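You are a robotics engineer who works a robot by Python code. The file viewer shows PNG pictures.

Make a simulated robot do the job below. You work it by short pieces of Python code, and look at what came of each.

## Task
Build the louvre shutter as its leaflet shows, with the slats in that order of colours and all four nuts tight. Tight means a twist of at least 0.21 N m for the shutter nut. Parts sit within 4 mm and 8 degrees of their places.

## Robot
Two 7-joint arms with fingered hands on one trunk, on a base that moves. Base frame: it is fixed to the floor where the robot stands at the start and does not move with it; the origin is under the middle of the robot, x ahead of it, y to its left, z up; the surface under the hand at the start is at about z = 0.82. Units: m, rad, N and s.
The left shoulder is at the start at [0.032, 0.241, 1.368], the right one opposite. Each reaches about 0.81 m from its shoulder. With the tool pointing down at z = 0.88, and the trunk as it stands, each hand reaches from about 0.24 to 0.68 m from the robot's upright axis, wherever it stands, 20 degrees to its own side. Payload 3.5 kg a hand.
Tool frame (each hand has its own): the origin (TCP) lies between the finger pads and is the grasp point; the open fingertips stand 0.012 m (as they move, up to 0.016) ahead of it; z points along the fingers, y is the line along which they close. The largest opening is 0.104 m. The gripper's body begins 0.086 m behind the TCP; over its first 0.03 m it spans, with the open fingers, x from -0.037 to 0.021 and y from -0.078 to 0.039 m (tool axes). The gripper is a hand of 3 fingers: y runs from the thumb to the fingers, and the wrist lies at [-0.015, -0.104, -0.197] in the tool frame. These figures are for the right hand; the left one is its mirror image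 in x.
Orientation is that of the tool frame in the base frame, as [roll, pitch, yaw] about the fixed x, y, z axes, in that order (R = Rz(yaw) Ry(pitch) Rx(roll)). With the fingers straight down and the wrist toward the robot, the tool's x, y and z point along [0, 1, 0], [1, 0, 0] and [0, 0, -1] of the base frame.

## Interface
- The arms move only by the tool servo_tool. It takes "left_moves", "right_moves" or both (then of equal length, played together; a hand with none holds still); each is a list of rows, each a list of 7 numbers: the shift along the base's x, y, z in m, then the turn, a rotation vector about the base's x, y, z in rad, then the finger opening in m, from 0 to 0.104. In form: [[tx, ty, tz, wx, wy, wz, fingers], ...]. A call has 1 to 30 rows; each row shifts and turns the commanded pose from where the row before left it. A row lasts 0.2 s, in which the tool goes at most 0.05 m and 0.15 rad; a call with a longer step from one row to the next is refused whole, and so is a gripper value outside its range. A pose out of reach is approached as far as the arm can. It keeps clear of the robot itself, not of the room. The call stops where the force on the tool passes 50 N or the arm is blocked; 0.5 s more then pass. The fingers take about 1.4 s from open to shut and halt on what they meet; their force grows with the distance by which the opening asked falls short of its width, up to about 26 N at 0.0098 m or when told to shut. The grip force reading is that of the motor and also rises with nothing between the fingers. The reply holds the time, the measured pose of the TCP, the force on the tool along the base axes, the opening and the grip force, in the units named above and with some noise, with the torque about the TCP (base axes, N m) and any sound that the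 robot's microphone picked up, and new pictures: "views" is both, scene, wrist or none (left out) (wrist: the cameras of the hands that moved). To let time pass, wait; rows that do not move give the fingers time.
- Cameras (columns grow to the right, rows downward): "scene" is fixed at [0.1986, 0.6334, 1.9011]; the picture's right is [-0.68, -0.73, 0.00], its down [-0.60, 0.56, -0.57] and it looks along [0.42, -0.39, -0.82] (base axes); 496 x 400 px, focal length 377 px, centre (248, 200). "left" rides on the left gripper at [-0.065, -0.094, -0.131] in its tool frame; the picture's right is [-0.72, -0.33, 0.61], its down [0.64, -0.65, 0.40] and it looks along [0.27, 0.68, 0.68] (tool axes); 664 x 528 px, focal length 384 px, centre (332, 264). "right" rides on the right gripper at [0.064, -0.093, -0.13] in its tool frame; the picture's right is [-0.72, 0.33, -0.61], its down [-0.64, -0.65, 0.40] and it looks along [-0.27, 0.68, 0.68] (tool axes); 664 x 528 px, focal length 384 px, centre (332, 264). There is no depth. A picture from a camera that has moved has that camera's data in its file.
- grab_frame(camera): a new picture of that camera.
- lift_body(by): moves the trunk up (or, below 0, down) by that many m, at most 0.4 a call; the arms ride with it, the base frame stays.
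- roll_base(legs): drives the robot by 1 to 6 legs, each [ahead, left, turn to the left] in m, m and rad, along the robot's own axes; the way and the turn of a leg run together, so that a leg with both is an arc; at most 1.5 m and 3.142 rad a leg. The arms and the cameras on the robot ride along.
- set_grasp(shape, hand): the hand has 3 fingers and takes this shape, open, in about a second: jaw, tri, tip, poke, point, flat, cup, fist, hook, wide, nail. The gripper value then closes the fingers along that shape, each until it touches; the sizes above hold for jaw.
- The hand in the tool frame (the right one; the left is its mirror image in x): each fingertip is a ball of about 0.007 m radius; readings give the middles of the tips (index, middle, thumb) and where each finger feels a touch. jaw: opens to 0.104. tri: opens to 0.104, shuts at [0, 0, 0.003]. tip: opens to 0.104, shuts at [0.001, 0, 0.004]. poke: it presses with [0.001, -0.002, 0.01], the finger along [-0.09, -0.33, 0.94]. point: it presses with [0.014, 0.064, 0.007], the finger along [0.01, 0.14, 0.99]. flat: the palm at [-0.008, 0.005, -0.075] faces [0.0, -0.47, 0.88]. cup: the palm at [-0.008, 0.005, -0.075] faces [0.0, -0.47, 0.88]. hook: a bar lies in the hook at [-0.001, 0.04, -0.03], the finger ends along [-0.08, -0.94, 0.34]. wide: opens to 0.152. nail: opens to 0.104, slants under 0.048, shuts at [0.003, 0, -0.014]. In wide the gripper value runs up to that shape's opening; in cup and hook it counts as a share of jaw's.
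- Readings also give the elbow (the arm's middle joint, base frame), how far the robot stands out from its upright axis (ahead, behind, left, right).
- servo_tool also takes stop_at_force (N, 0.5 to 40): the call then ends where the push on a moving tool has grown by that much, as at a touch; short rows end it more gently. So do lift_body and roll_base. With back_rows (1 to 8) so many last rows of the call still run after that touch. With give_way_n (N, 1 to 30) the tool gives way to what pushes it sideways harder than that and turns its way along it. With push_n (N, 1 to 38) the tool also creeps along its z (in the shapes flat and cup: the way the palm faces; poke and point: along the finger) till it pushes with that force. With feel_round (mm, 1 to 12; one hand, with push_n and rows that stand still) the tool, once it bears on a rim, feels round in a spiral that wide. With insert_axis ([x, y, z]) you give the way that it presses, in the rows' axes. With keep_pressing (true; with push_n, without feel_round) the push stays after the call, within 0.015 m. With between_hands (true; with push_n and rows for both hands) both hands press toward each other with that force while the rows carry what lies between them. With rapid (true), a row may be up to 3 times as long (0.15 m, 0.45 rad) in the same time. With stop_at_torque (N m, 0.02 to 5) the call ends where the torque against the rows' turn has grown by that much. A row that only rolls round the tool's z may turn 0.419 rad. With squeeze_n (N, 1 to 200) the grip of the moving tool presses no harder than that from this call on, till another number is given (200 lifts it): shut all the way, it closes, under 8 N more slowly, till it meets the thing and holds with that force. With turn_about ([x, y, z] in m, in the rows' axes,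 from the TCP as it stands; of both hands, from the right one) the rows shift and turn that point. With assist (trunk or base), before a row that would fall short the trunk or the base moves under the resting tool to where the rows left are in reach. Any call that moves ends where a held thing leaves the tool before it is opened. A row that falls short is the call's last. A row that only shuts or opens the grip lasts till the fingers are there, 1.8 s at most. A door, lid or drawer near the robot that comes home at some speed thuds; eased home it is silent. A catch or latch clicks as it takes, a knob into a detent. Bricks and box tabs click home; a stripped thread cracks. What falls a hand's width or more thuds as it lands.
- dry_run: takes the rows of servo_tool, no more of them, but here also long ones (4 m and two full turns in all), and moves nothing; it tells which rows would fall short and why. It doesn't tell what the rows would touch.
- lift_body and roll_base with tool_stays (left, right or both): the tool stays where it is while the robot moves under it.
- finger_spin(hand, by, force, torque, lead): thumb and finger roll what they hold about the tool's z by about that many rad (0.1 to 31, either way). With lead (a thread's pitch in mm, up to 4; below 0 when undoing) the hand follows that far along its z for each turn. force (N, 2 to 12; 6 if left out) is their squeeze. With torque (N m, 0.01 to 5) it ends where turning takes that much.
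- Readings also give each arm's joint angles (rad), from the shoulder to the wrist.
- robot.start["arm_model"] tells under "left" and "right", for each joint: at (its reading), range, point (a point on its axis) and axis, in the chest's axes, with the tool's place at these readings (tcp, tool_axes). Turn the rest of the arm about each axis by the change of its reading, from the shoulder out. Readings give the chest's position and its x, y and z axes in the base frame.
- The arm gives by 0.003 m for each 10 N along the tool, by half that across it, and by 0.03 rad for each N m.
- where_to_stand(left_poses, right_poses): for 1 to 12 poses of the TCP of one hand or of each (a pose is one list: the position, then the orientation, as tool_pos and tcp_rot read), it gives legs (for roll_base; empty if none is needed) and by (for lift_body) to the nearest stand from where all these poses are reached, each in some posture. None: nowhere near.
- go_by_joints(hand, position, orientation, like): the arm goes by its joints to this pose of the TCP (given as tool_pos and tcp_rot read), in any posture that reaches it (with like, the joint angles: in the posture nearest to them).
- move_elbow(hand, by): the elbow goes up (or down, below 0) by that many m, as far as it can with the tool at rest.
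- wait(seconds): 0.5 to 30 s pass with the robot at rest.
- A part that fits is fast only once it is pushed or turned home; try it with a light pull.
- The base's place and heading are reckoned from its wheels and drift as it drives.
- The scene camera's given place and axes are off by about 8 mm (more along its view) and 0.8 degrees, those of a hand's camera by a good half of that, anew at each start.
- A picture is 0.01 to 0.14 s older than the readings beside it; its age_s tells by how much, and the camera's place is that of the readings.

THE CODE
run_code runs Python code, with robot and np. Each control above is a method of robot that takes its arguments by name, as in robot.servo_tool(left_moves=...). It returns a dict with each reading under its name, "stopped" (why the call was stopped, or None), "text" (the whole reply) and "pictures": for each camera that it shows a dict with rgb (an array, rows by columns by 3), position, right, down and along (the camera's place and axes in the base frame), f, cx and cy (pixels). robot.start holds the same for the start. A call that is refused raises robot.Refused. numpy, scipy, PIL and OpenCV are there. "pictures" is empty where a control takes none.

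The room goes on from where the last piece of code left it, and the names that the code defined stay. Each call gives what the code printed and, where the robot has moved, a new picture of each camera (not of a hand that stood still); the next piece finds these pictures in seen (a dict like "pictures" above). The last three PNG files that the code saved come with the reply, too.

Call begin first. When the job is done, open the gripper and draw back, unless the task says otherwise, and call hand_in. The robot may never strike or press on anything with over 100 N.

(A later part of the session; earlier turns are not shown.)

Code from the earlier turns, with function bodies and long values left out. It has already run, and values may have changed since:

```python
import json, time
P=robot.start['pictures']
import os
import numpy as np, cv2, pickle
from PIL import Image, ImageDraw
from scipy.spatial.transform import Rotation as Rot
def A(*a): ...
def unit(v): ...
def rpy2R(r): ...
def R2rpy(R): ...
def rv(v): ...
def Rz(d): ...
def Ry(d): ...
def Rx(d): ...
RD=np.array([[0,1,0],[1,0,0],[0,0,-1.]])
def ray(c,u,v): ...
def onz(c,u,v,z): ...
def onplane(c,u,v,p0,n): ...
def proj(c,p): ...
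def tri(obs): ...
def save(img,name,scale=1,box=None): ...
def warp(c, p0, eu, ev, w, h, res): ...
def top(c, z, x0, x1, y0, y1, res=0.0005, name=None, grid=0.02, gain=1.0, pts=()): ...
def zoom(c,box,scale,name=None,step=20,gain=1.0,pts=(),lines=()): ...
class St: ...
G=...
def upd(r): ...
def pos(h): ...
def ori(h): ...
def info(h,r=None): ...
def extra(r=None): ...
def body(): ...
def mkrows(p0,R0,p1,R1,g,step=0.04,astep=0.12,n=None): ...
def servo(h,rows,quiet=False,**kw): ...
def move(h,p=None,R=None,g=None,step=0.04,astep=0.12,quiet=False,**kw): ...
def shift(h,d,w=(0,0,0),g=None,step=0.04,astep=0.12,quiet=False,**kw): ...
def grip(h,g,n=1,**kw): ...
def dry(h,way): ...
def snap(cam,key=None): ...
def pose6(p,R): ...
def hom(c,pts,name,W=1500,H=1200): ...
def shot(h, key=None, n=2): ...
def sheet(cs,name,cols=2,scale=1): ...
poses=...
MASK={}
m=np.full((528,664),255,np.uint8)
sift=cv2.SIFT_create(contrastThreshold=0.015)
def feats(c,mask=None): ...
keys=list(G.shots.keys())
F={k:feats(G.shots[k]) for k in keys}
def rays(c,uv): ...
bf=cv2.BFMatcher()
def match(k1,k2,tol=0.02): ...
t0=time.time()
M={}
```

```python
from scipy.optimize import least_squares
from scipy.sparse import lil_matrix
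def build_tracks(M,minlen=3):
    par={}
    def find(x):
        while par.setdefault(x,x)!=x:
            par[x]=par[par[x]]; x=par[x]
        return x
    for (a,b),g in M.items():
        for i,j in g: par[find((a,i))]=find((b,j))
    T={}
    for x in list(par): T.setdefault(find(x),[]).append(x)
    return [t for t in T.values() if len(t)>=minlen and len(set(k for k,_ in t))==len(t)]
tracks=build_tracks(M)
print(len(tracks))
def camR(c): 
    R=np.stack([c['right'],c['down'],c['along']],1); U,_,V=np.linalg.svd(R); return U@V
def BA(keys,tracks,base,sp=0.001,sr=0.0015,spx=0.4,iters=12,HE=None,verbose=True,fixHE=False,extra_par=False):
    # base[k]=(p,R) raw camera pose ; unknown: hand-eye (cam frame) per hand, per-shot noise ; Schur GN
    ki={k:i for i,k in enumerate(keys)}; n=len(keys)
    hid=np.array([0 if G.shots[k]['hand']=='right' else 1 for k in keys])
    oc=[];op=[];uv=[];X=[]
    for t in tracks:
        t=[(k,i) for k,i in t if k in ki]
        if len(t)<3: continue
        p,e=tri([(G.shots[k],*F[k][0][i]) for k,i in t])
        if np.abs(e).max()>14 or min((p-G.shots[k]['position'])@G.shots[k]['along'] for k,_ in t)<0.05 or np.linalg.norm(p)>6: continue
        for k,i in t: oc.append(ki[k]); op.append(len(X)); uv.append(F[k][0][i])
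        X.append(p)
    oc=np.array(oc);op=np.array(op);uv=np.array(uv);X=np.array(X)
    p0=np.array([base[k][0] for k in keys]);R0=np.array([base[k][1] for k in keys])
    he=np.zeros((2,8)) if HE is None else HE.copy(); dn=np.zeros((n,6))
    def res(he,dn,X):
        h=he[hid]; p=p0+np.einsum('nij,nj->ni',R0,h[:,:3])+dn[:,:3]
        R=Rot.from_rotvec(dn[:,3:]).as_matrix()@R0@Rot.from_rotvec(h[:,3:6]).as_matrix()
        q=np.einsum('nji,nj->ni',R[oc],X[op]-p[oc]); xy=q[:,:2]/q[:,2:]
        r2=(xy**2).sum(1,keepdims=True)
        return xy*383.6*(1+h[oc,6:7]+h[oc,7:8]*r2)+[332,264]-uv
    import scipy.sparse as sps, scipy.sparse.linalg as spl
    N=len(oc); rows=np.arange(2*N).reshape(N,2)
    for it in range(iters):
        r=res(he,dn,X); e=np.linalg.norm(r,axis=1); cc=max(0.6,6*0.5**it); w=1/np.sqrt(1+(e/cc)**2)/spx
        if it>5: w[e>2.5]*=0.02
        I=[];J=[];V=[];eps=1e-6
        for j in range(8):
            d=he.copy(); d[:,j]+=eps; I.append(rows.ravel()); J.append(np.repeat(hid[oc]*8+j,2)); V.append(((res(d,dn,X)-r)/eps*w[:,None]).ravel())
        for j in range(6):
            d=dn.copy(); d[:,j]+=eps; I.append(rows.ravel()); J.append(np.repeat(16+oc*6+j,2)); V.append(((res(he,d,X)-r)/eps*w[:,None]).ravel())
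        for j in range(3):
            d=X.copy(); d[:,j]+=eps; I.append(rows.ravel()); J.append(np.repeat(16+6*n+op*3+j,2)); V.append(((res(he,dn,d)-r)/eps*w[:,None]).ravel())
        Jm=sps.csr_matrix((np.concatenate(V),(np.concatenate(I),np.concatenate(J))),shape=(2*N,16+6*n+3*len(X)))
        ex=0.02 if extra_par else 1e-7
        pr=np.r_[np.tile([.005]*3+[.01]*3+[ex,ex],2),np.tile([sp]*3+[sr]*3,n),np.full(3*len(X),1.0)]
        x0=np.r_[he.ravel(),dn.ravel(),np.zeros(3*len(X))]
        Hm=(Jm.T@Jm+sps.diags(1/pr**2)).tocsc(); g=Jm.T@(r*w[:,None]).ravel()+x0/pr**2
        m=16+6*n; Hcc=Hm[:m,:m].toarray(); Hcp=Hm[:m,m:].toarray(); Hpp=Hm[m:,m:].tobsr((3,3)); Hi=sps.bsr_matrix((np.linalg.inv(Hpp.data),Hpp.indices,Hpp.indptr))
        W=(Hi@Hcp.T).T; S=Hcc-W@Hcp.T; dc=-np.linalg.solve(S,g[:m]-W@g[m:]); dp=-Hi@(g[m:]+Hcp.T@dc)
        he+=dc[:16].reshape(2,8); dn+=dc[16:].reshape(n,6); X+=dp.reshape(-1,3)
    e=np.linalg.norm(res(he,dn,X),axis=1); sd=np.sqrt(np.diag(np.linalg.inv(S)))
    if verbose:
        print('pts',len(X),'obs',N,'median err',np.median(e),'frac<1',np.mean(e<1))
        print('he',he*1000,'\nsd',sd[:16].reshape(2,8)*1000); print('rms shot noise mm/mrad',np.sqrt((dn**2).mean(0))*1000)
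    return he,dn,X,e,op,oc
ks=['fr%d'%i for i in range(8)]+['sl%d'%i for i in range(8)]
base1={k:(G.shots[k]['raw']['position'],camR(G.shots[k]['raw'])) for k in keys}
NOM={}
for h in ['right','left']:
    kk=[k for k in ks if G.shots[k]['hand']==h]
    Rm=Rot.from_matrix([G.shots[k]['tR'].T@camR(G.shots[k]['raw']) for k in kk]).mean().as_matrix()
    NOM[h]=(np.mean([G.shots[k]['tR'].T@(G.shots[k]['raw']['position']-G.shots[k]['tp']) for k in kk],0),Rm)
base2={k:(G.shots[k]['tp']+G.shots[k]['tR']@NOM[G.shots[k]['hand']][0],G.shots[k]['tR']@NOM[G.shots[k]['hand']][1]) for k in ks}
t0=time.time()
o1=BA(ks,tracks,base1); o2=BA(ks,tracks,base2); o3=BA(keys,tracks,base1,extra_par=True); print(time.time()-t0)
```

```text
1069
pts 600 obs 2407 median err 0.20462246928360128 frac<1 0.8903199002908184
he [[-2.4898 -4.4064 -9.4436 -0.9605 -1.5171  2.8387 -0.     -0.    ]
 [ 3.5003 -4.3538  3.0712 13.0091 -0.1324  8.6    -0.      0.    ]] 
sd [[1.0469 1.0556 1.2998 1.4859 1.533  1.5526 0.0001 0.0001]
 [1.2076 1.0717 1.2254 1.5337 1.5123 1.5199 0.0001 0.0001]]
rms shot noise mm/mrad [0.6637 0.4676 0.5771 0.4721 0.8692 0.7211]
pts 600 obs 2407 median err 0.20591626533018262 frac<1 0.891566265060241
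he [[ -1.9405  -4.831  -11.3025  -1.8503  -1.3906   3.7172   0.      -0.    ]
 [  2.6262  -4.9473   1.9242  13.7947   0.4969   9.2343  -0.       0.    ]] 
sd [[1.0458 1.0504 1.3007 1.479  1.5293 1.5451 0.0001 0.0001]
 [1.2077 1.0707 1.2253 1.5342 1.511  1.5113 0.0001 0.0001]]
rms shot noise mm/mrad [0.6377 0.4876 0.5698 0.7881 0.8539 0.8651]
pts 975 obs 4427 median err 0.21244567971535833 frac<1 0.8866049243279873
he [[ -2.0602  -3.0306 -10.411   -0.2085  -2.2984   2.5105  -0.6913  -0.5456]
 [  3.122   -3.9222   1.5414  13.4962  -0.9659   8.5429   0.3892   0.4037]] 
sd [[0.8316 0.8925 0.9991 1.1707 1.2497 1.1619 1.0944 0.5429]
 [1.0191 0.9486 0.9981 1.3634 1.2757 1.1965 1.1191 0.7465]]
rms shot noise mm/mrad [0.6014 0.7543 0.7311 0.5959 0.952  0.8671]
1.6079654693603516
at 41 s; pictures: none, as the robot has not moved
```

```python
base3=dict(base1)
for k in ks:
    base3[k]=((base1[k][0]+base2[k][0])/2, Rot.from_matrix([base1[k][1],base2[k][1]]).mean().as_matrix())
o4=BA(ks,tracks,base3,sp=0.0007,sr=0.001)
o5=BA(keys,tracks,base3,sp=0.0007,sr=0.001)
HE=o5[0]
def setcam(c,p,R):
    c['position']=np.array(p); c['right'],c['down'],c['along']=R[:,0].copy(),R[:,1].copy(),R[:,2].copy()
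def fixcam(c):
    h=c['hand']; he=HE[0 if h=='right' else 1]
    p,R=c['raw']['position'],camR(c['raw'])
    if 'tp' in c:
        p=(p+c['tp']+c['tR']@NOM[h][0])/2; R=Rot.from_matrix([R,c['tR']@NOM[h][1]]).mean().as_matrix()
    setcam(c,p+R@he[:3],R@rv(he[3:6])); return c
for i,k in enumerate(keys):
    c=fixcam(G.shots[k]); dn=o5[1][i]; setcam(c,c['position']+dn[:3],rv(dn[3:])@camR(c))
X=o5[2]
tb=X[(X[:,0]>0.4)&(X[:,0]<1.0)&(abs(X[:,2]-0.82)<0.012)]
print(np.round(np.sort(tb[:,2]),4))
top(G.shots['fr0'],0.865,0.50,0.82,-0.54,-0.06,0.0004,'a.png',gain=1.4)
top(G.shots['fr1'],0.865,0.50,0.82,-0.54,-0.06,0.0004,'b.png',gain=1.4)
save(warp(G.shots['fr7'],[0.742,-0.07,0.90],[0,-1,0],[0,0,-1],0.46,0.10,0.0003),'c.png')
```

```text
pts 600 obs 2407 median err 0.20605451768906524 frac<1 0.8903199002908184
he [[ -2.1445  -4.6362 -10.5987  -1.4456  -1.3268   3.5196  -0.      -0.    ]
 [  2.9446  -4.7402   2.372   13.7495   0.2057   9.1549  -0.       0.    ]] 
sd [[0.7801 0.7936 0.9715 1.1253 1.145  1.161  0.0001 0.0001]
 [0.9064 0.7987 0.91   1.1348 1.1543 1.123  0.0001 0.0001]]
rms shot noise mm/mrad [0.4214 0.2996 0.3128 0.4733 0.5267 0.4981]
pts 975 obs 4427 median err 0.21305489497869565 frac<1 0.8866049243279873
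he [[ -2.0108  -3.2281 -11.384   -0.2783  -1.7081   2.81    -0.      -0.    ]
 [  2.7843  -4.3526   1.3334  13.6079  -0.7283   8.7238   0.       0.    ]] 
sd [[0.5998 0.655  0.6795 0.8397 0.8831 0.8416 0.0001 0.0001]
 [0.7449 0.6893 0.704  0.9351 0.916  0.8647 0.0001 0.0001]]
rms shot noise mm/mrad [0.4515 0.6653 0.5314 0.6385 0.7387 0.7269]
[0.8091 0.8102 0.812  0.8128 0.8151 0.8158 0.8161 0.8163 0.8163 0.8163 0.8167 0.8174 0.8176 0.8181 0.8183 0.8184 0.8185 0.8189 0.819  0.8192 0.8197
 0.8199 0.82   0.8202 0.8202 0.8204 0.8205 0.8205 0.8205 0.8206 0.8207 0.8208 0.8208 0.8208 0.8209 0.8212 0.8213 0.8213 0.8213 0.8214 0.8214 0.8214
 0.8215 0.8216 0.8217 0.8218 0.8218 0.8219 0.8219 0.8221 0.8222 0.8228 0.8228 0.8229 0.8231 0.8231 0.8236 0.8239 0.8244 0.8245 0.8246 0.8246 0.8252
 0.8254 0.8257 0.8257 0.826  0.8268 0.8272 0.8275 0.8278 0.8279 0.8282 0.8283 0.8283 0.8285 0.8285 0.8287 0.829  0.8291 0.8292 0.8294 0.8296 0.83
 0.8301 0.8303 0.8304 0.8305 0.8306 0.8307 0.8309 0.831  0.8311 0.8311 0.8314]
at 41 s; pictures: a.png, b.png, c.png
```

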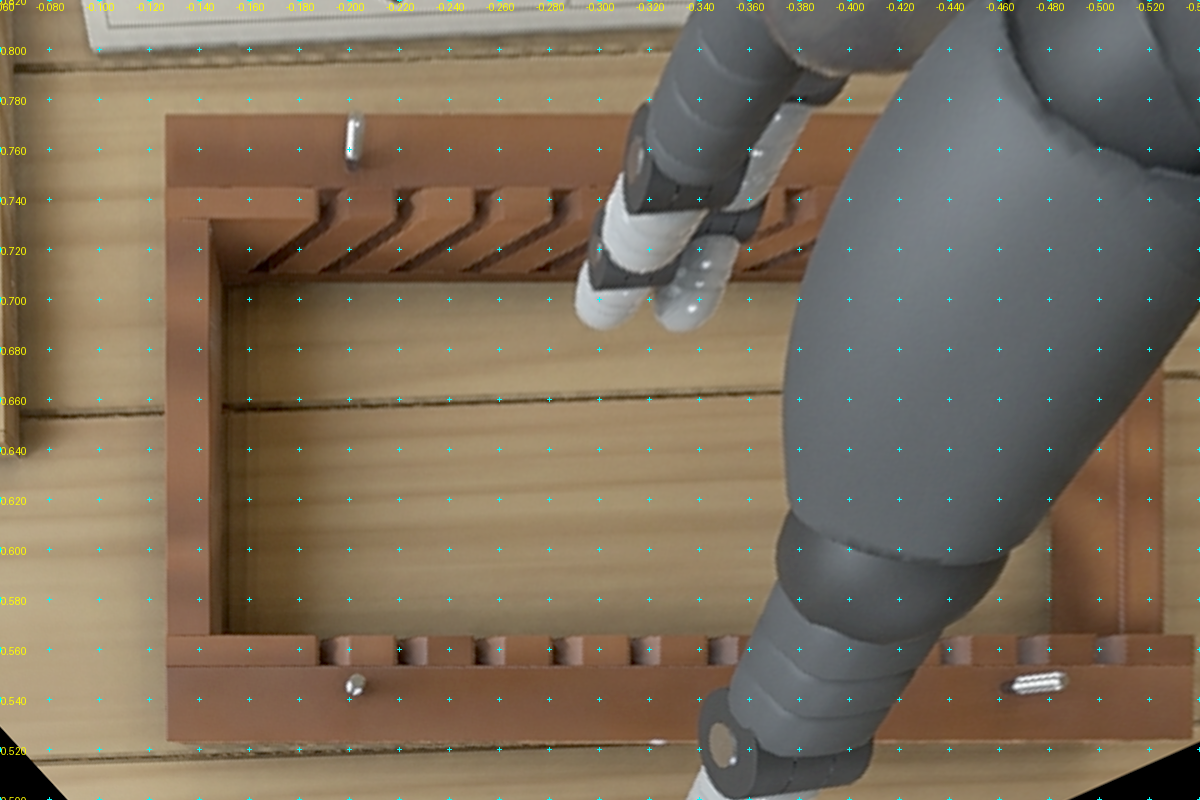

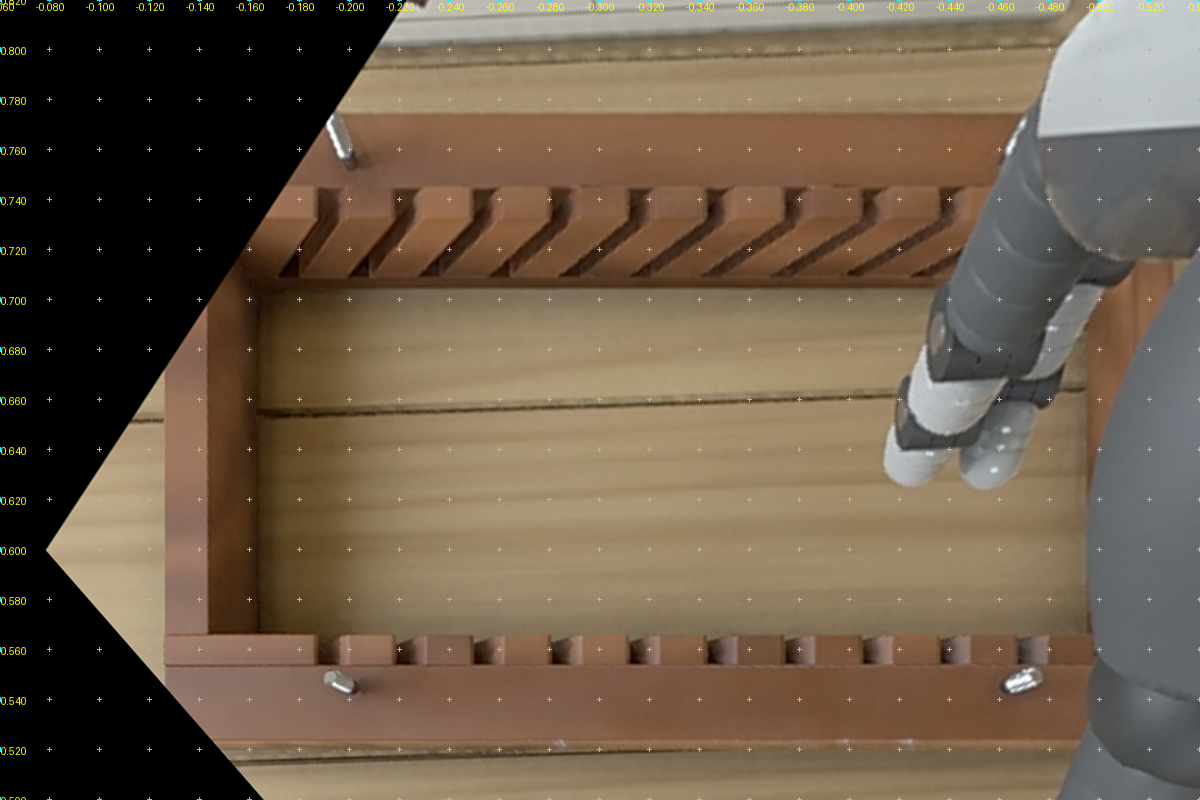

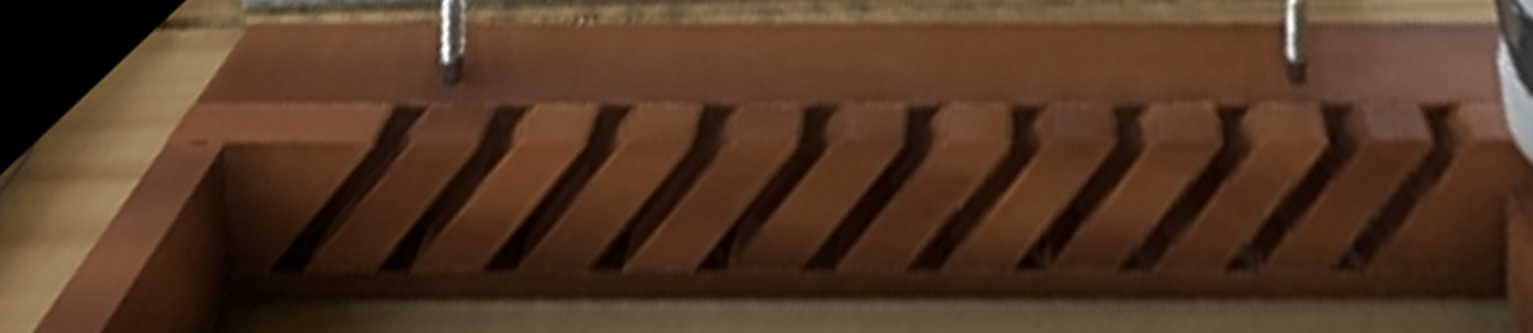

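```python
def side(c,x,y1,y0,z1,z0,res=0.0002,gain=1.6,grid=0.01):
    im=warp(c,[x,y1,z1],[0,-1,0],[0,0,-1],y1-y0,z1-z0,res); im=(255*(im/255.)**(1/gain)).astype(np.uint8)
    im=Image.fromarray(im); d=ImageDraw.Draw(im)
    for y in np.arange(np.ceil(y0/grid),np.floor(y1/grid)+1)*grid:
        d.text(((y1-y)/res-14,1),'%.3f'%y,fill=(255,255,0))
        for z in np.arange(np.ceil(z0/grid),np.floor(z1/grid)+1)*grid:
            a,b=(y1-y)/res-.5,(z1-z)/res-.5; d.line([a-2,b,a+2,b],fill=(0,255,255)); d.line([a,b-2,a,b+2],fill=(0,255,255)); d.text((1,b-5),'%.3f'%z,fill=(255,255,0))
    return np.array(im)
save(np.vstack([side(G.shots[k],0.733,-0.125,-0.405,0.885,0.81) for k in ['leaf1','leaf2','leaf4','r0']]),'a.png')
top(G.shots['sl1'],0.866,0.62,0.92,-0.04,0.38,0.0003,'b.png',gain=1.1)
top(G.shots['sl6'],0.866,0.62,0.92,-0.04,0.38,0.0003,'c.png',gain=1.1)
```

```text
at 41 s; pictures: a.png, b.png, c.png
```

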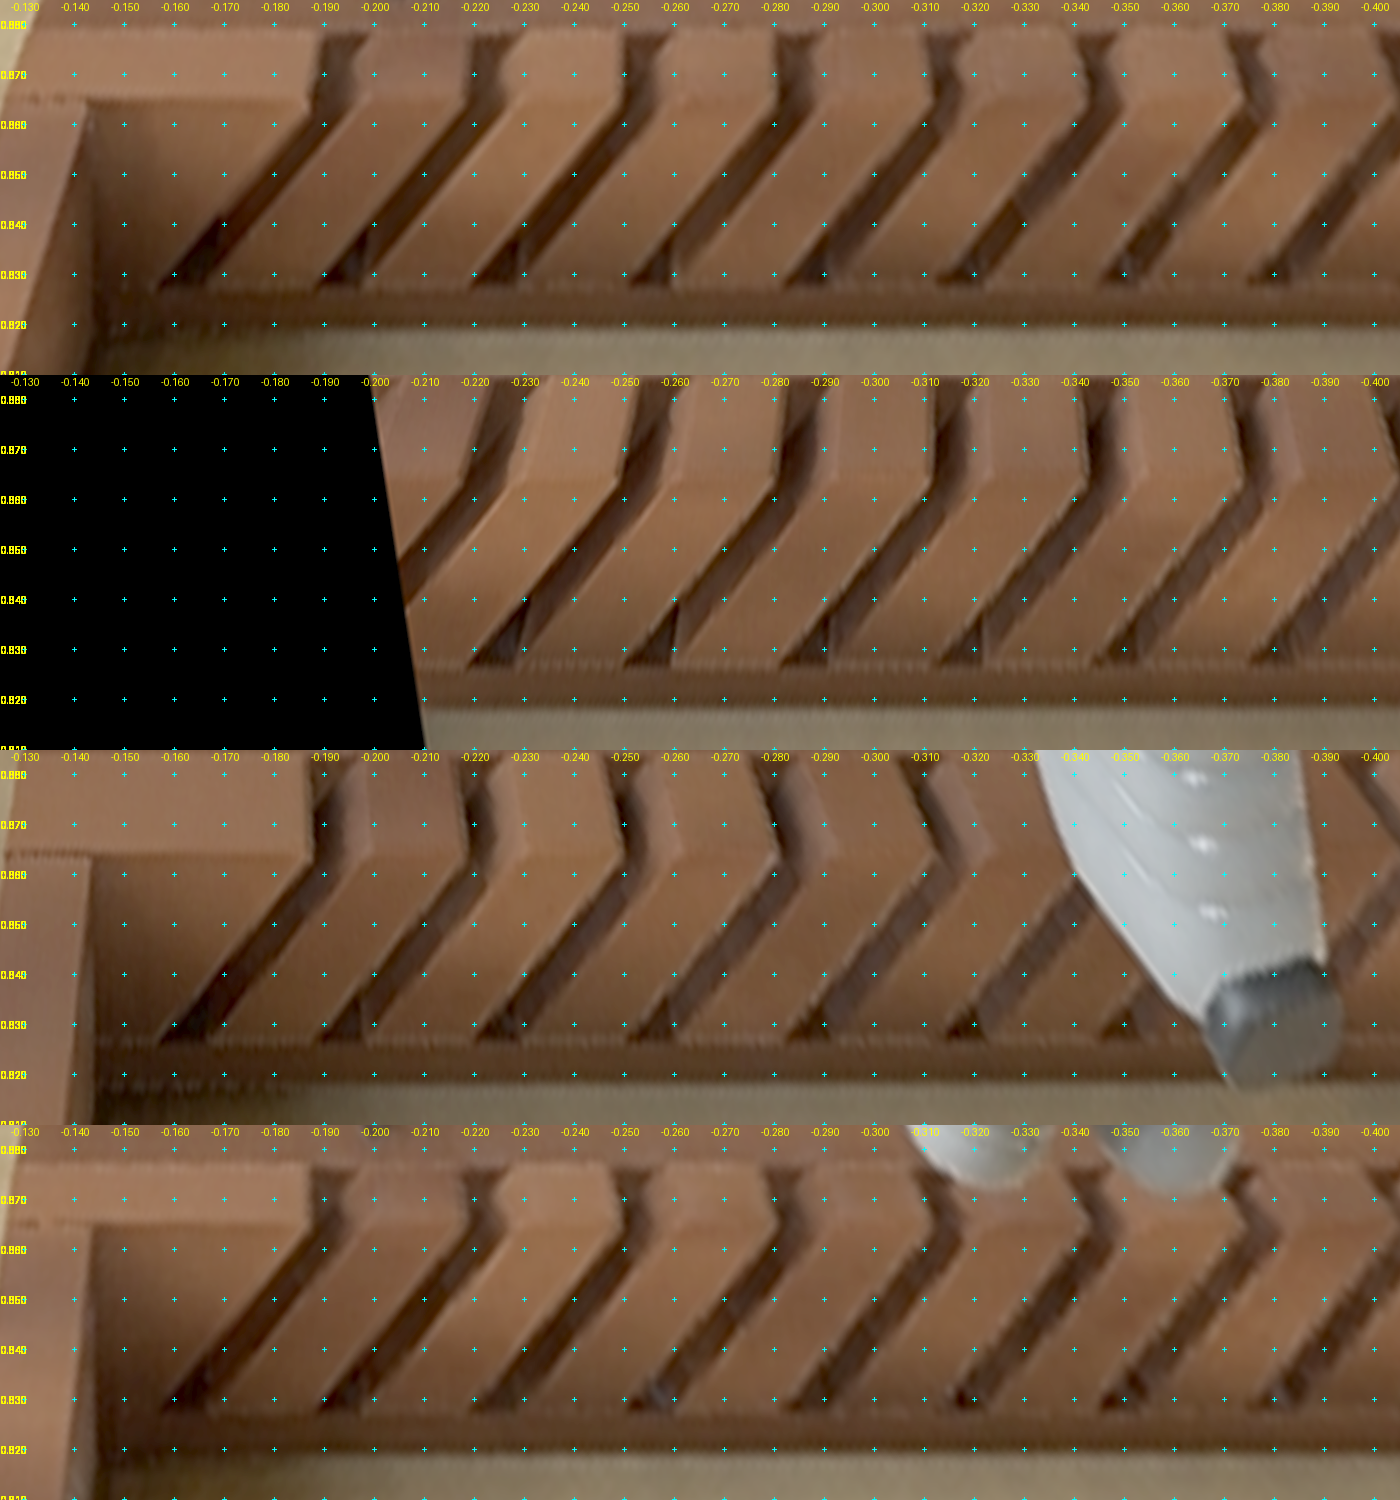

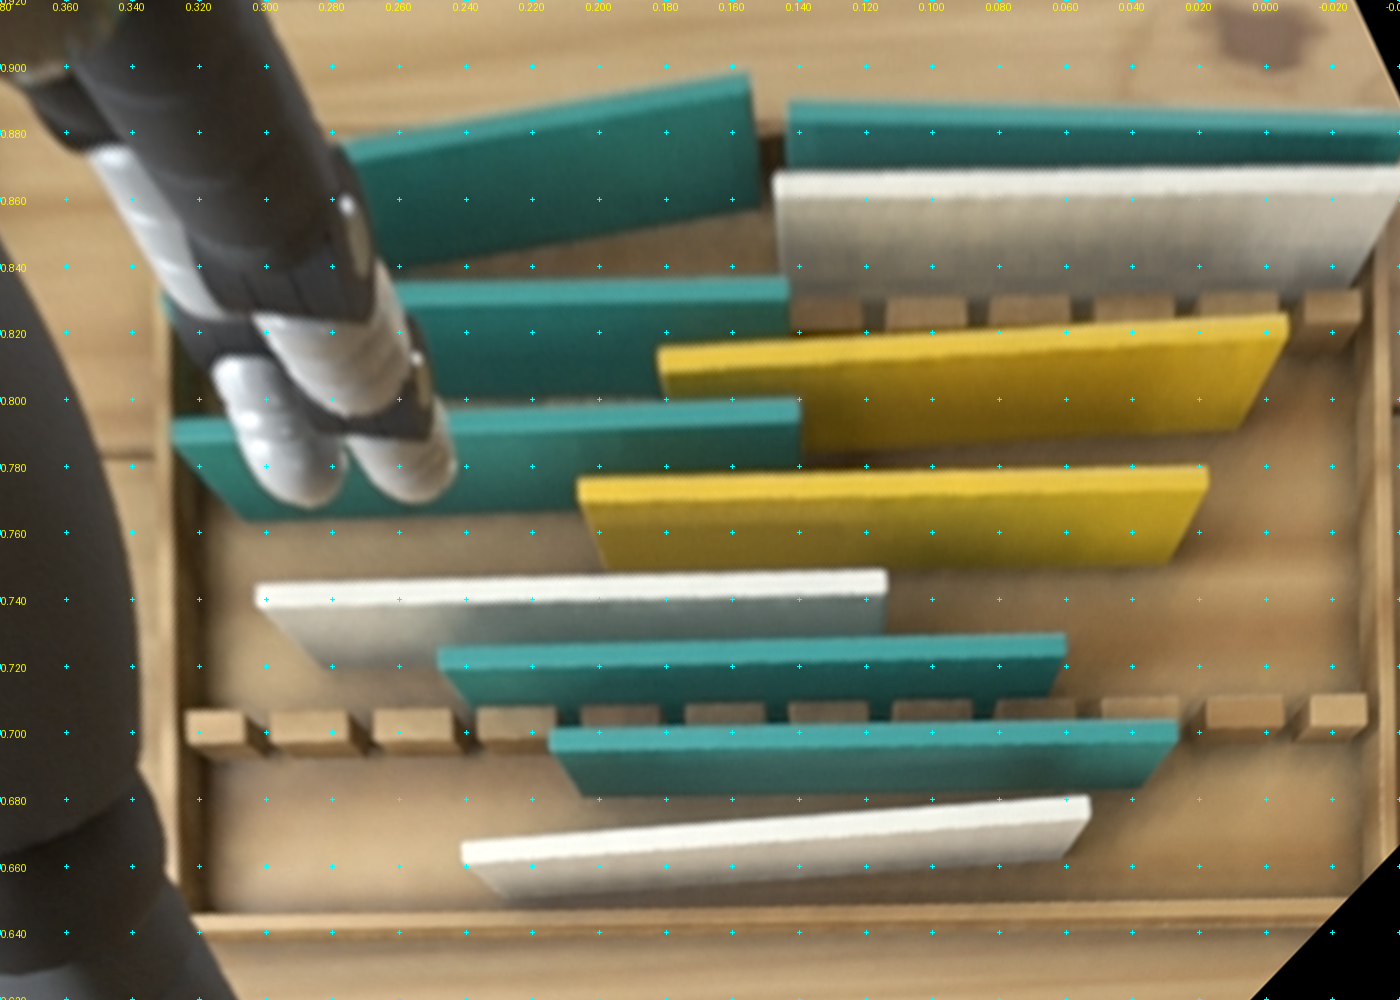

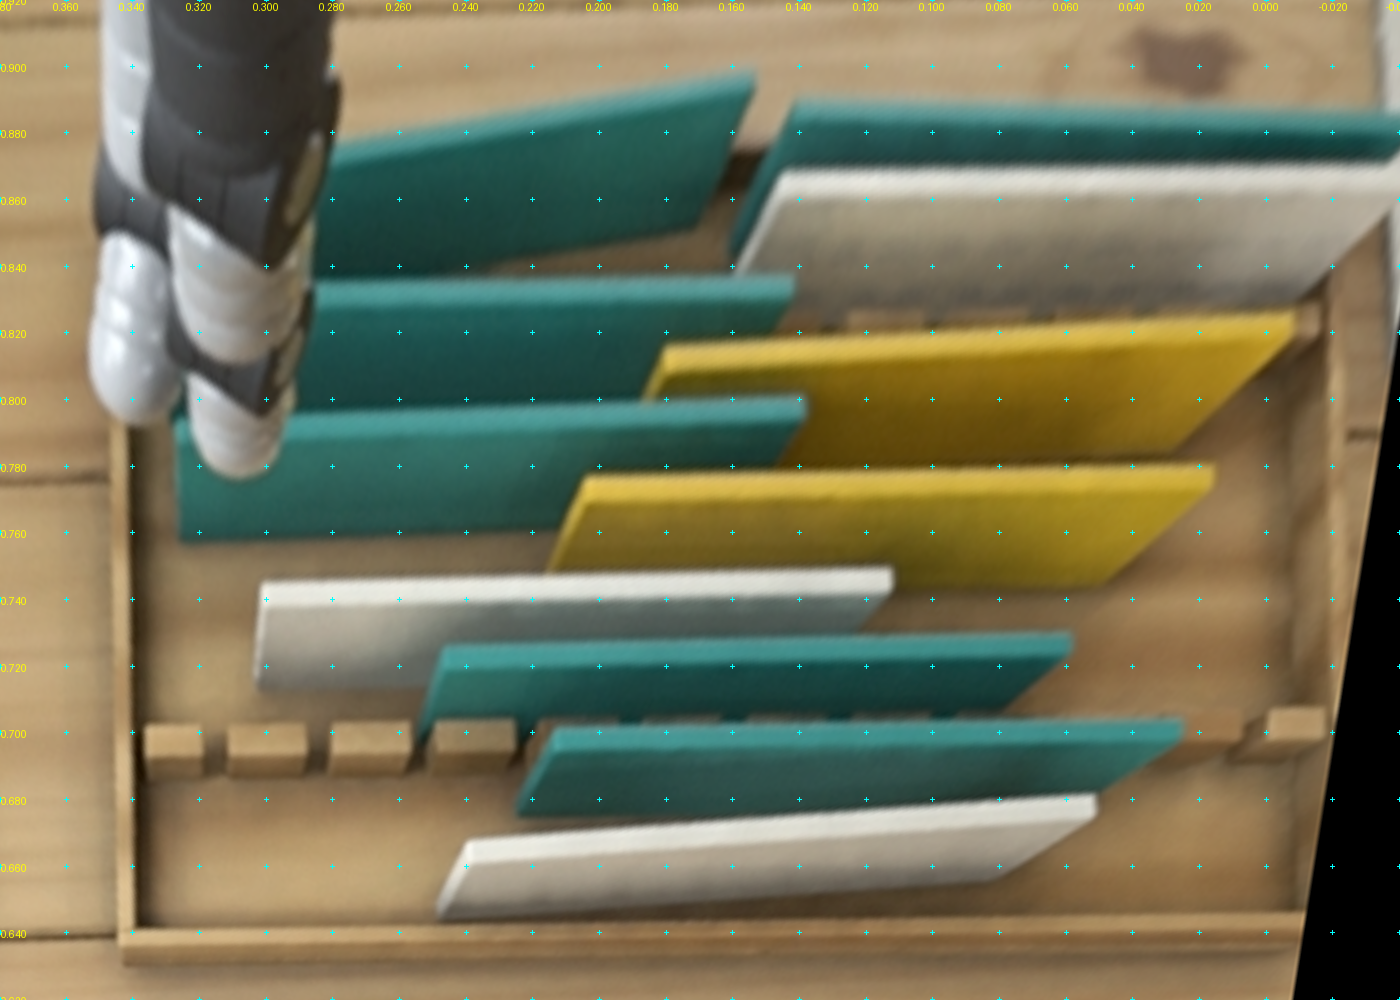

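```python
move('left',[0.50,0.10,1.05],RD,g=0.016); grip('left',0.016,3); print(G.r['left_fingertips'])
def campose(h,cp,look,up_tool=None,roll=0):
    # tool pose so that the camera at cp looks at 'look'; roll about the view axis from the 'natural' (tool z most downward)
    t,Rc=NOM[h]; a=unit(A(look)-A(cp))
    zt=Rc.T@A(0,0,1)   # tool z in cam frame
    d=A(0,0,-1) if up_tool is None else A(up_tool)
    e1=unit(d-a*(d@a)); e2=np.cross(a,e1)
    f1=unit(A(zt[0],zt[1],0)); f2=np.cross([0,0,1],f1)
    Rw=np.stack([e1,e2,a],1)@np.stack([f1,f2,A(0,0,1)],1).T
    Rw=rv(a*np.radians(roll))@Rw
    R=Rw@Rc.T; return A(cp)-R@t,R
for roll in (0,30,-30):
    p,R=campose('right',[0.50,-0.20,1.13],[0.50,0.10,1.03],roll=roll); print(p,np.degrees(R2rpy(R))); dry('right',[(p,R)])
```

```text
L t 42.8 p [0.4993, 0.1015, 1.0503] rpy [179.7  -0.5  89.8] F [-0.5, 0.5, -0.4] M [0.01, 0.03, -0.05] w 0.0179 gf 1.7 
   | left joints allow a turn about the tool's z of: [2.443, -1.047]
L t 43.6 p [0.4993, 0.1014, 1.0503] rpy [179.8  -0.3  89.7] F [-0.4, 0.3, 0.1] M [-0.02, -0.01, 0.0] w 0.016 gf 0.2 
   | left_mean force: [0.03, 0.14, 0.12]
   | right_mean force: [-0.1, 0.14, 0.23]
   | left joints allow a turn about the tool's z of: [2.443, -1.047]
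[[-0.0062, 0.0155, 0.0043], [0.0106, 0.0149, 0.0039], [0.0004, -0.0164, 0.0029]]
[ 0.5253 -0.0449  1.0574] [ 157.1987    8.6518 -160.3111]
every row is in reach
right fingertips at the last pose, as now bent (base frame): [[0.497, 0.003, 1.075], [0.513, 0.009, 1.078], [0.546, -0.095, 1.032]]
[ 0.512  -0.0481  1.0479] [ 149.7949  -18.8217 -169.3212]
right hand would fall short: row 3 (row 3: the arm is stretched; short by 0.023 m and 0.105 rad; the last pose is in reach with the trunk moved by -0.15 m; with assist the robot looks for a place from which the rows are in reach)
right fingertips at the last pose, as now bent (base frame): [[0.504, 0.002, 1.074], [0.52, 0.006, 1.069], [0.511, -0.1, 1.017]]
[ 0.5319 -0.0401  1.0719] [ 171.0058   34.0856 -145.4455]
every row is in reach
right fingertips at the last pose, as now bent (base frame): [[0.491, 0.002, 1.073], [0.503, 0.011, 1.082], [0.569, -0.085, 1.062]]
at 44 s; pictures: scene, left
```

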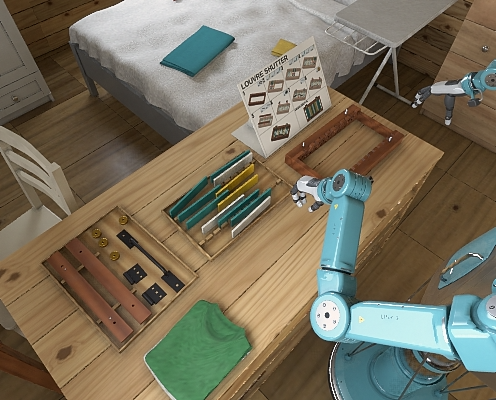

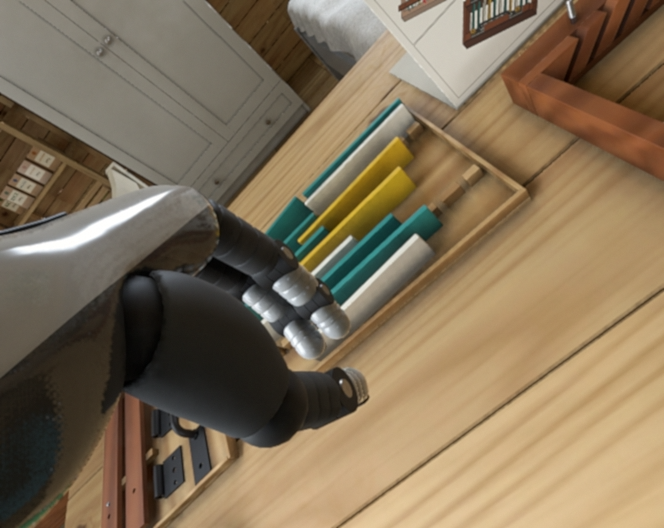

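```python
def campose(h,cp,look,px=None,up_tool=None,roll=0):
    t,Rc=NOM[h]; a=unit(A(look)-A(cp))
    if px is None: px=(240,170) if h=='right' else (430,190)
    ac=unit([(px[0]-332)/383.6,(px[1]-264)/383.6,1])
    zt=Rc.T@A(0,0,1)
    d=A(0,0,-1) if up_tool is None else A(up_tool)
    e1=unit(d-a*(d@a)); e2=np.cross(a,e1)
    f1=unit(zt-ac*(zt@ac)); f2=np.cross(ac,f1)
    Rw=np.stack([e1,e2,a],1)@np.stack([f1,f2,ac],1).T
    Rw=rv(a*np.radians(roll))@Rw
    R=Rw@Rc.T; return A(cp)-R@t,R
p,R=campose('right',[0.50,-0.19,1.10],[0.50,0.10,1.06],roll=-10); print(p,np.degrees(R2rpy(R))); r=dry('right',[(p+[0,-0.08,0],R),(p,R)])
if 'every row' in r['text']:
    move('right',p+[0,-0.08,0],R); move('right',p,R); c=shot('right','hand1')
    tp=pos('left')
    save(side(c,0,0,0,0,0) if False else warp(c,tp+[-0.15,0,0.16],[1,0,0],[0,0,-1],0.25,0.2,0.0002),'a.png')
```

```text
[ 0.5763 -0.0402  1.0589] [143.9793   7.2369 177.6322]
every row is in reach
right fingertips at the last pose, as now bent (base frame): [[0.567, 0.008, 1.089], [0.584, 0.009, 1.091], [0.578, -0.088, 1.022]]
R t 47.1 p [0.5745, -0.121, 1.0627] rpy [143.6   7.5 177.7] F [-0.3, -0.9, -1.1] M [0.02, 0.0, 0.01] w 0.1033 gf 0.2 
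   | right joints allow a turn about the tool's z of: [3.84, 0.0]
R t 48.2 p [0.5758, -0.0387, 1.0566] rpy [144.3   7.1 177.7] F [-0.6, 0.0, -0.2] M [-0.05, -0.03, 0.03] w 0.1033 gf 0.0 
   | right joints allow a turn about the tool's z of: [2.269, 0.0]
at 49 s; pictures: scene, right, a.png
```

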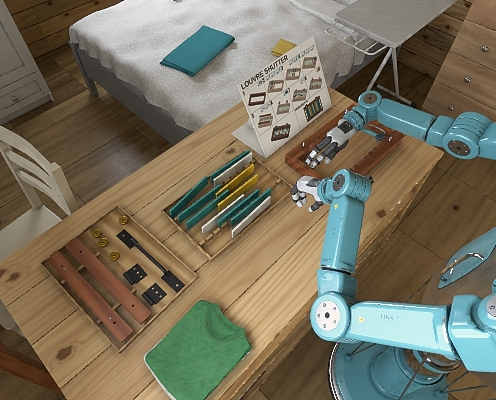

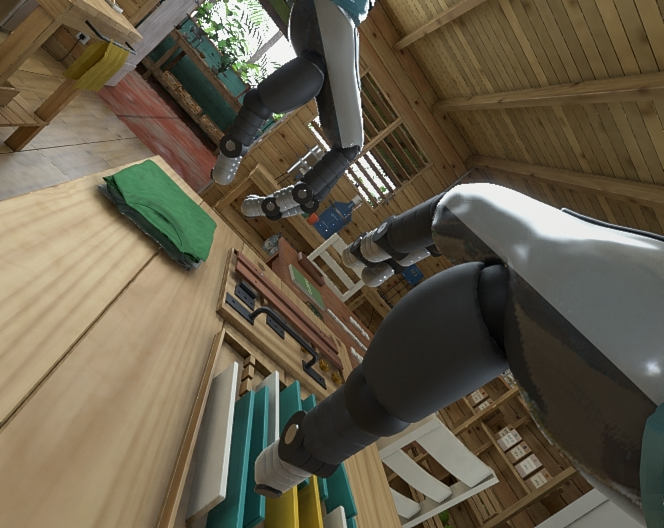

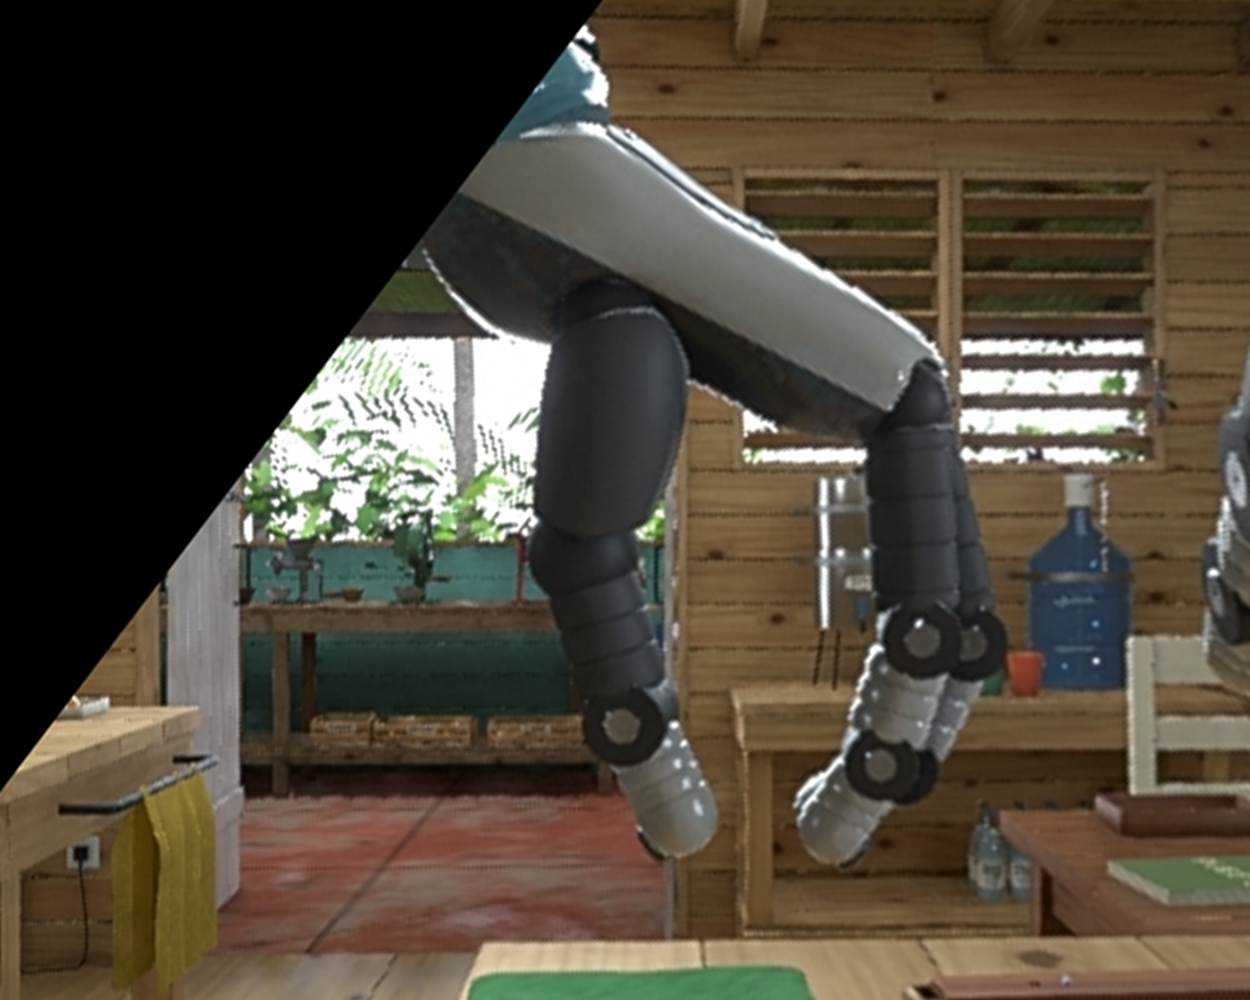

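```python
move('right',pos('right')+[-0.03,-0.15,0.02])
move('right',[0.33,-0.42,1.08],Rz(30)@Ry(25)@RD)
c=shot('right','under1')
r=dry('right',[([0.22,-0.45,0.98],Rz(75)@Ry(15)@RD)])
```

```text
R t 49.9 p [0.5449, -0.191, 1.0735] rpy [144.3   7.3 177.7] F [-0.3, -0.6, 0.4] M [0.0, 0.01, 0.01] w 0.1033 gf 0.1 
   | right joints allow a turn about the tool's z of: [4.189, -0.175]
R t 52.8 p [0.3335, -0.421, 1.0797] rpy [-155.     0.   119.5] F [-0.4, 0.0, -0.2] M [0.01, -0.02, 0.04] w 0.1033 gf 0.1 
   | right joints allow a turn about the tool's z of: [1.222, -2.967]
every row is in reach
right fingertips at the last pose, as now bent (base frame): [[0.227, -0.394, 0.964], [0.243, -0.397, 0.963], [0.204, -0.504, 0.995]]
at 53 s; pictures: scene, right
```

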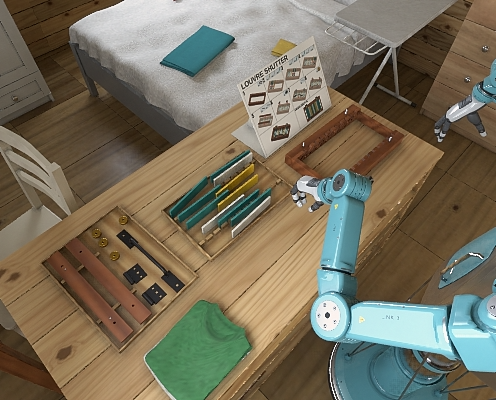

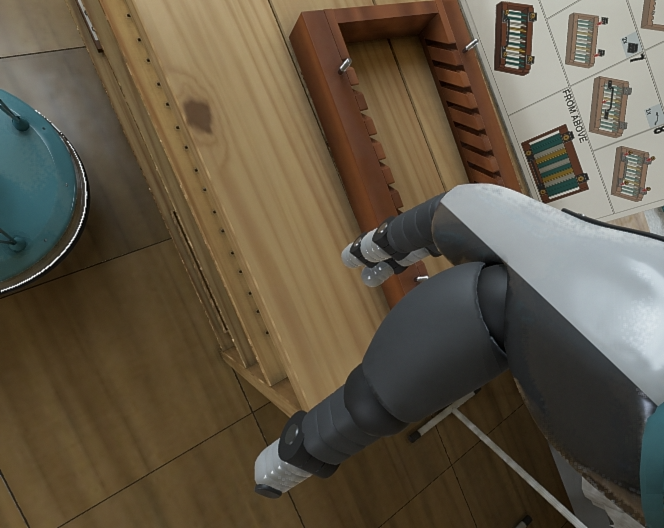

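```python
move('right',[0.20,-0.47,1.05],Rz(75)@Ry(5)@RD)
c=shot('right','under2')
save(c,'a.png',2)
top(c,0.02,-0.3,0.7,-0.7,0.5,0.001,'b.png',0.1,gain=1.5)
```

```text
R t 55.4 p [0.1976, -0.4687, 1.0501] rpy [-175.4    0.2  165.4] F [0.0, -0.1, 0.3] M [-0.03, -0.03, 0.0] w 0.1033 gf 0.1 
   | right joints allow a turn about the tool's z of: [1.571, -2.443]
at 56 s; pictures: scene, right, a.png, b.png
```

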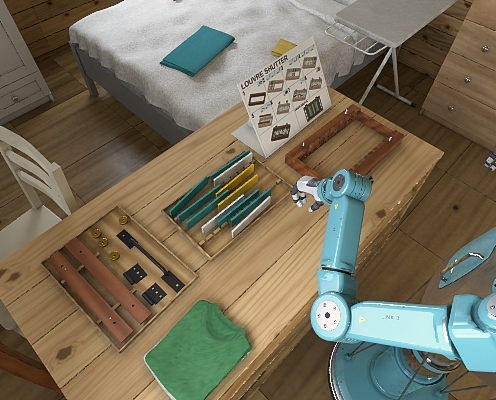

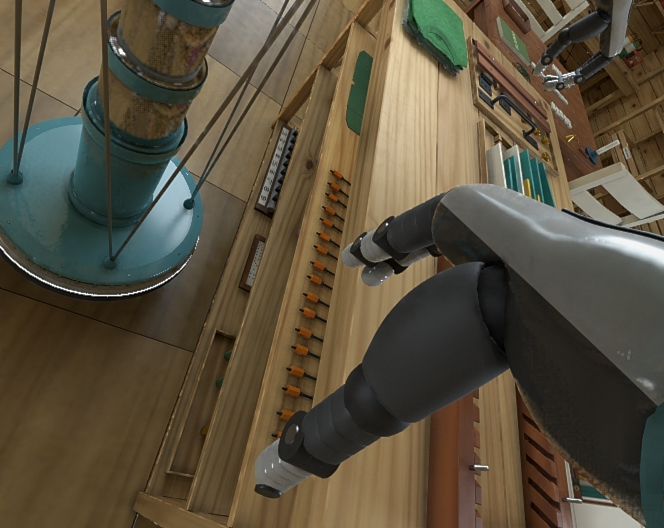

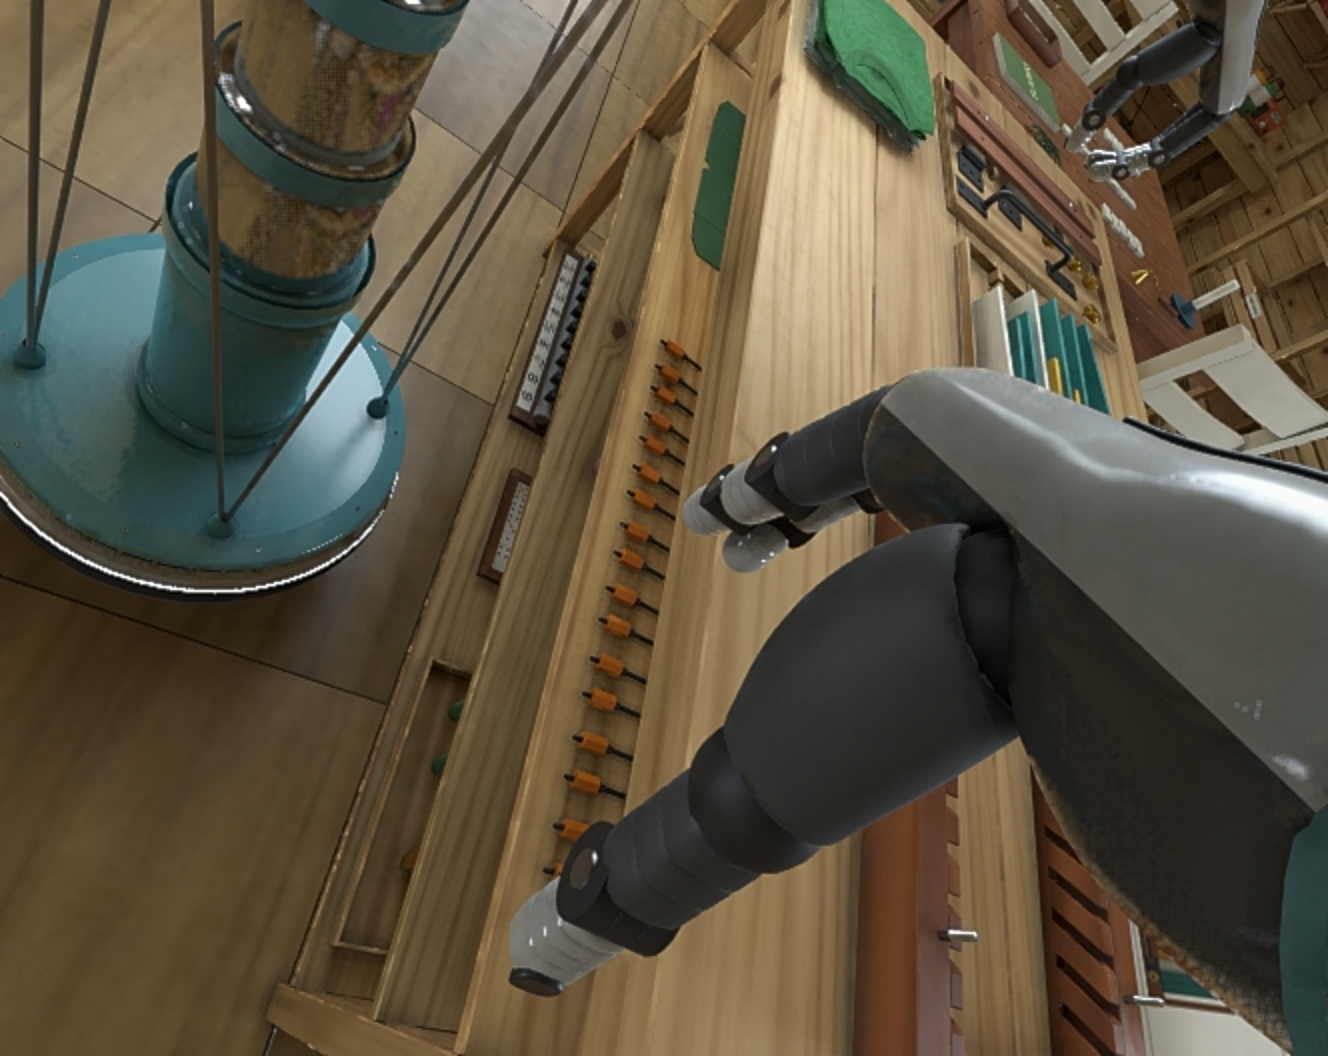

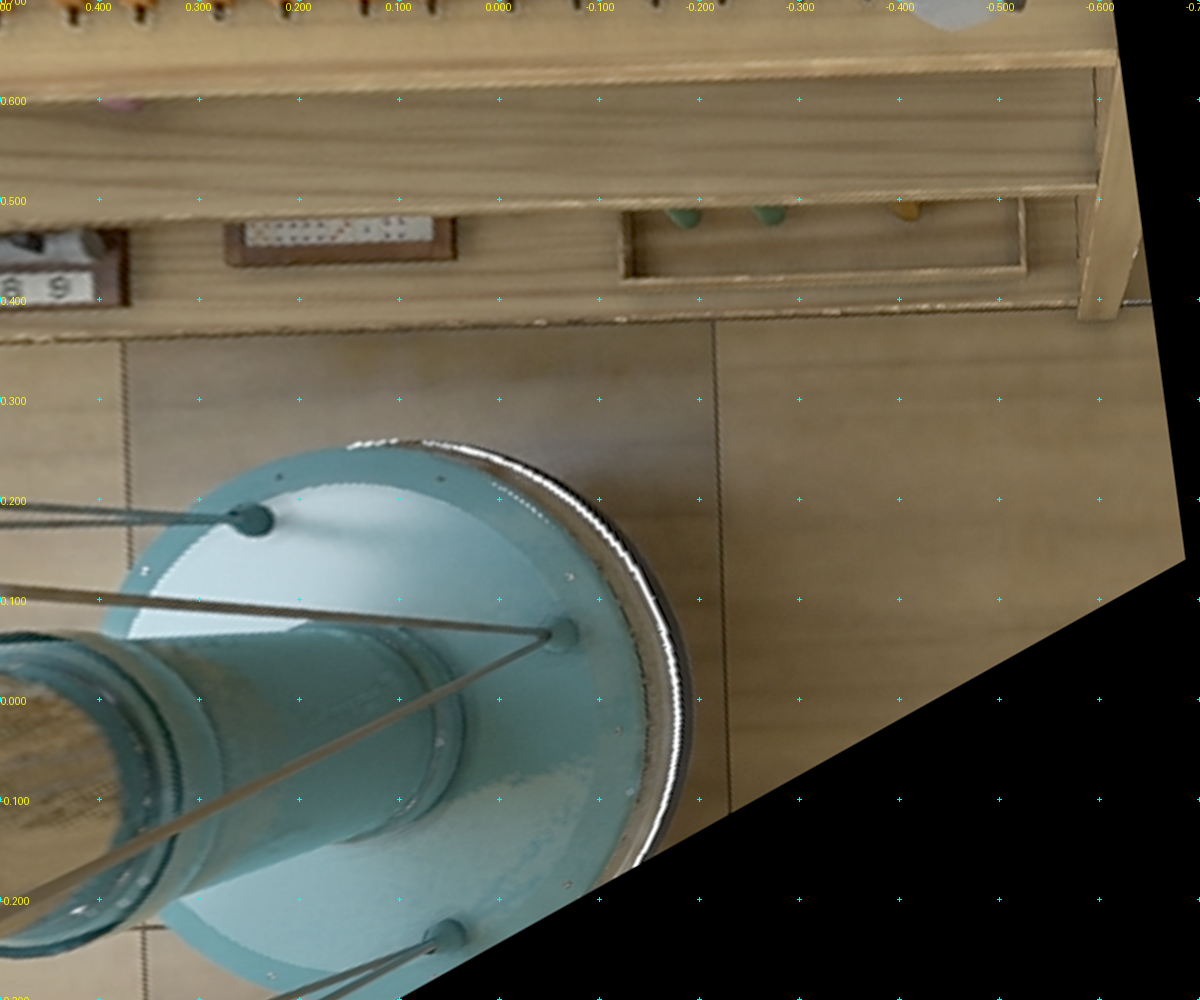

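```python
move('right',[0.40,-0.35,1.10],RD)
move('left',[0.50,0.15,1.08],RD)
for i in range(2):
    r=upd(robot.lift_body(by=-0.07,tool_stays='both')); body(); extra(); print(r['left_elbow'],r['right_elbow'],r['left_joint angles'],r['right_joint angles'])
```

```text
R t 58.5 p [0.4016, -0.3484, 1.1012] rpy [-179.7    0.2   89.8] F [-0.5, 0.8, 0.3] M [0.01, 0.0, -0.03] w 0.1033 gf 0.0 
   | right joints allow a turn about the tool's z of: [0.698, -3.665]
L t 59.3 p [0.5012, 0.148, 1.0791] rpy [-180.     0.1   90.2] F [0.6, 0.5, -0.2] M [0.01, 0.0, -0.01] w 0.0161 gf 0.1 
   | left joints allow a turn about the tool's z of: [2.793, -0.698]
base [0.0031, -0.0014, -0.0] chest [0.0229, 0.0005, 1.3003] lean 3.7 travel [-0.393, 0.361] out [0.555, 0.24, 0.432, 0.56]
[0.2617, 0.3586, 1.13] [0.107, -0.4818, 1.1321] [0.895, 0.466, -0.719, 2.0, 0.485, -1.801, 0.838] [0.278, 0.922, 0.126, 2.332, 0.892, -1.719, 0.522]
base [0.0031, -0.0014, -0.0] chest [0.0382, -0.0003, 1.2308] lean 6.2 travel [-0.323, 0.431] out [0.555, 0.24, 0.42, 0.574]
[0.3055, 0.3505, 1.0896] [0.1547, -0.496, 1.0979] [1.079, 0.422, -0.648, 2.056, 0.586, -2.007, 0.846] [0.567, 0.998, 0.127, 2.353, 1.096, -1.899, 0.609]
at 63 s; pictures: scene, right, left
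```

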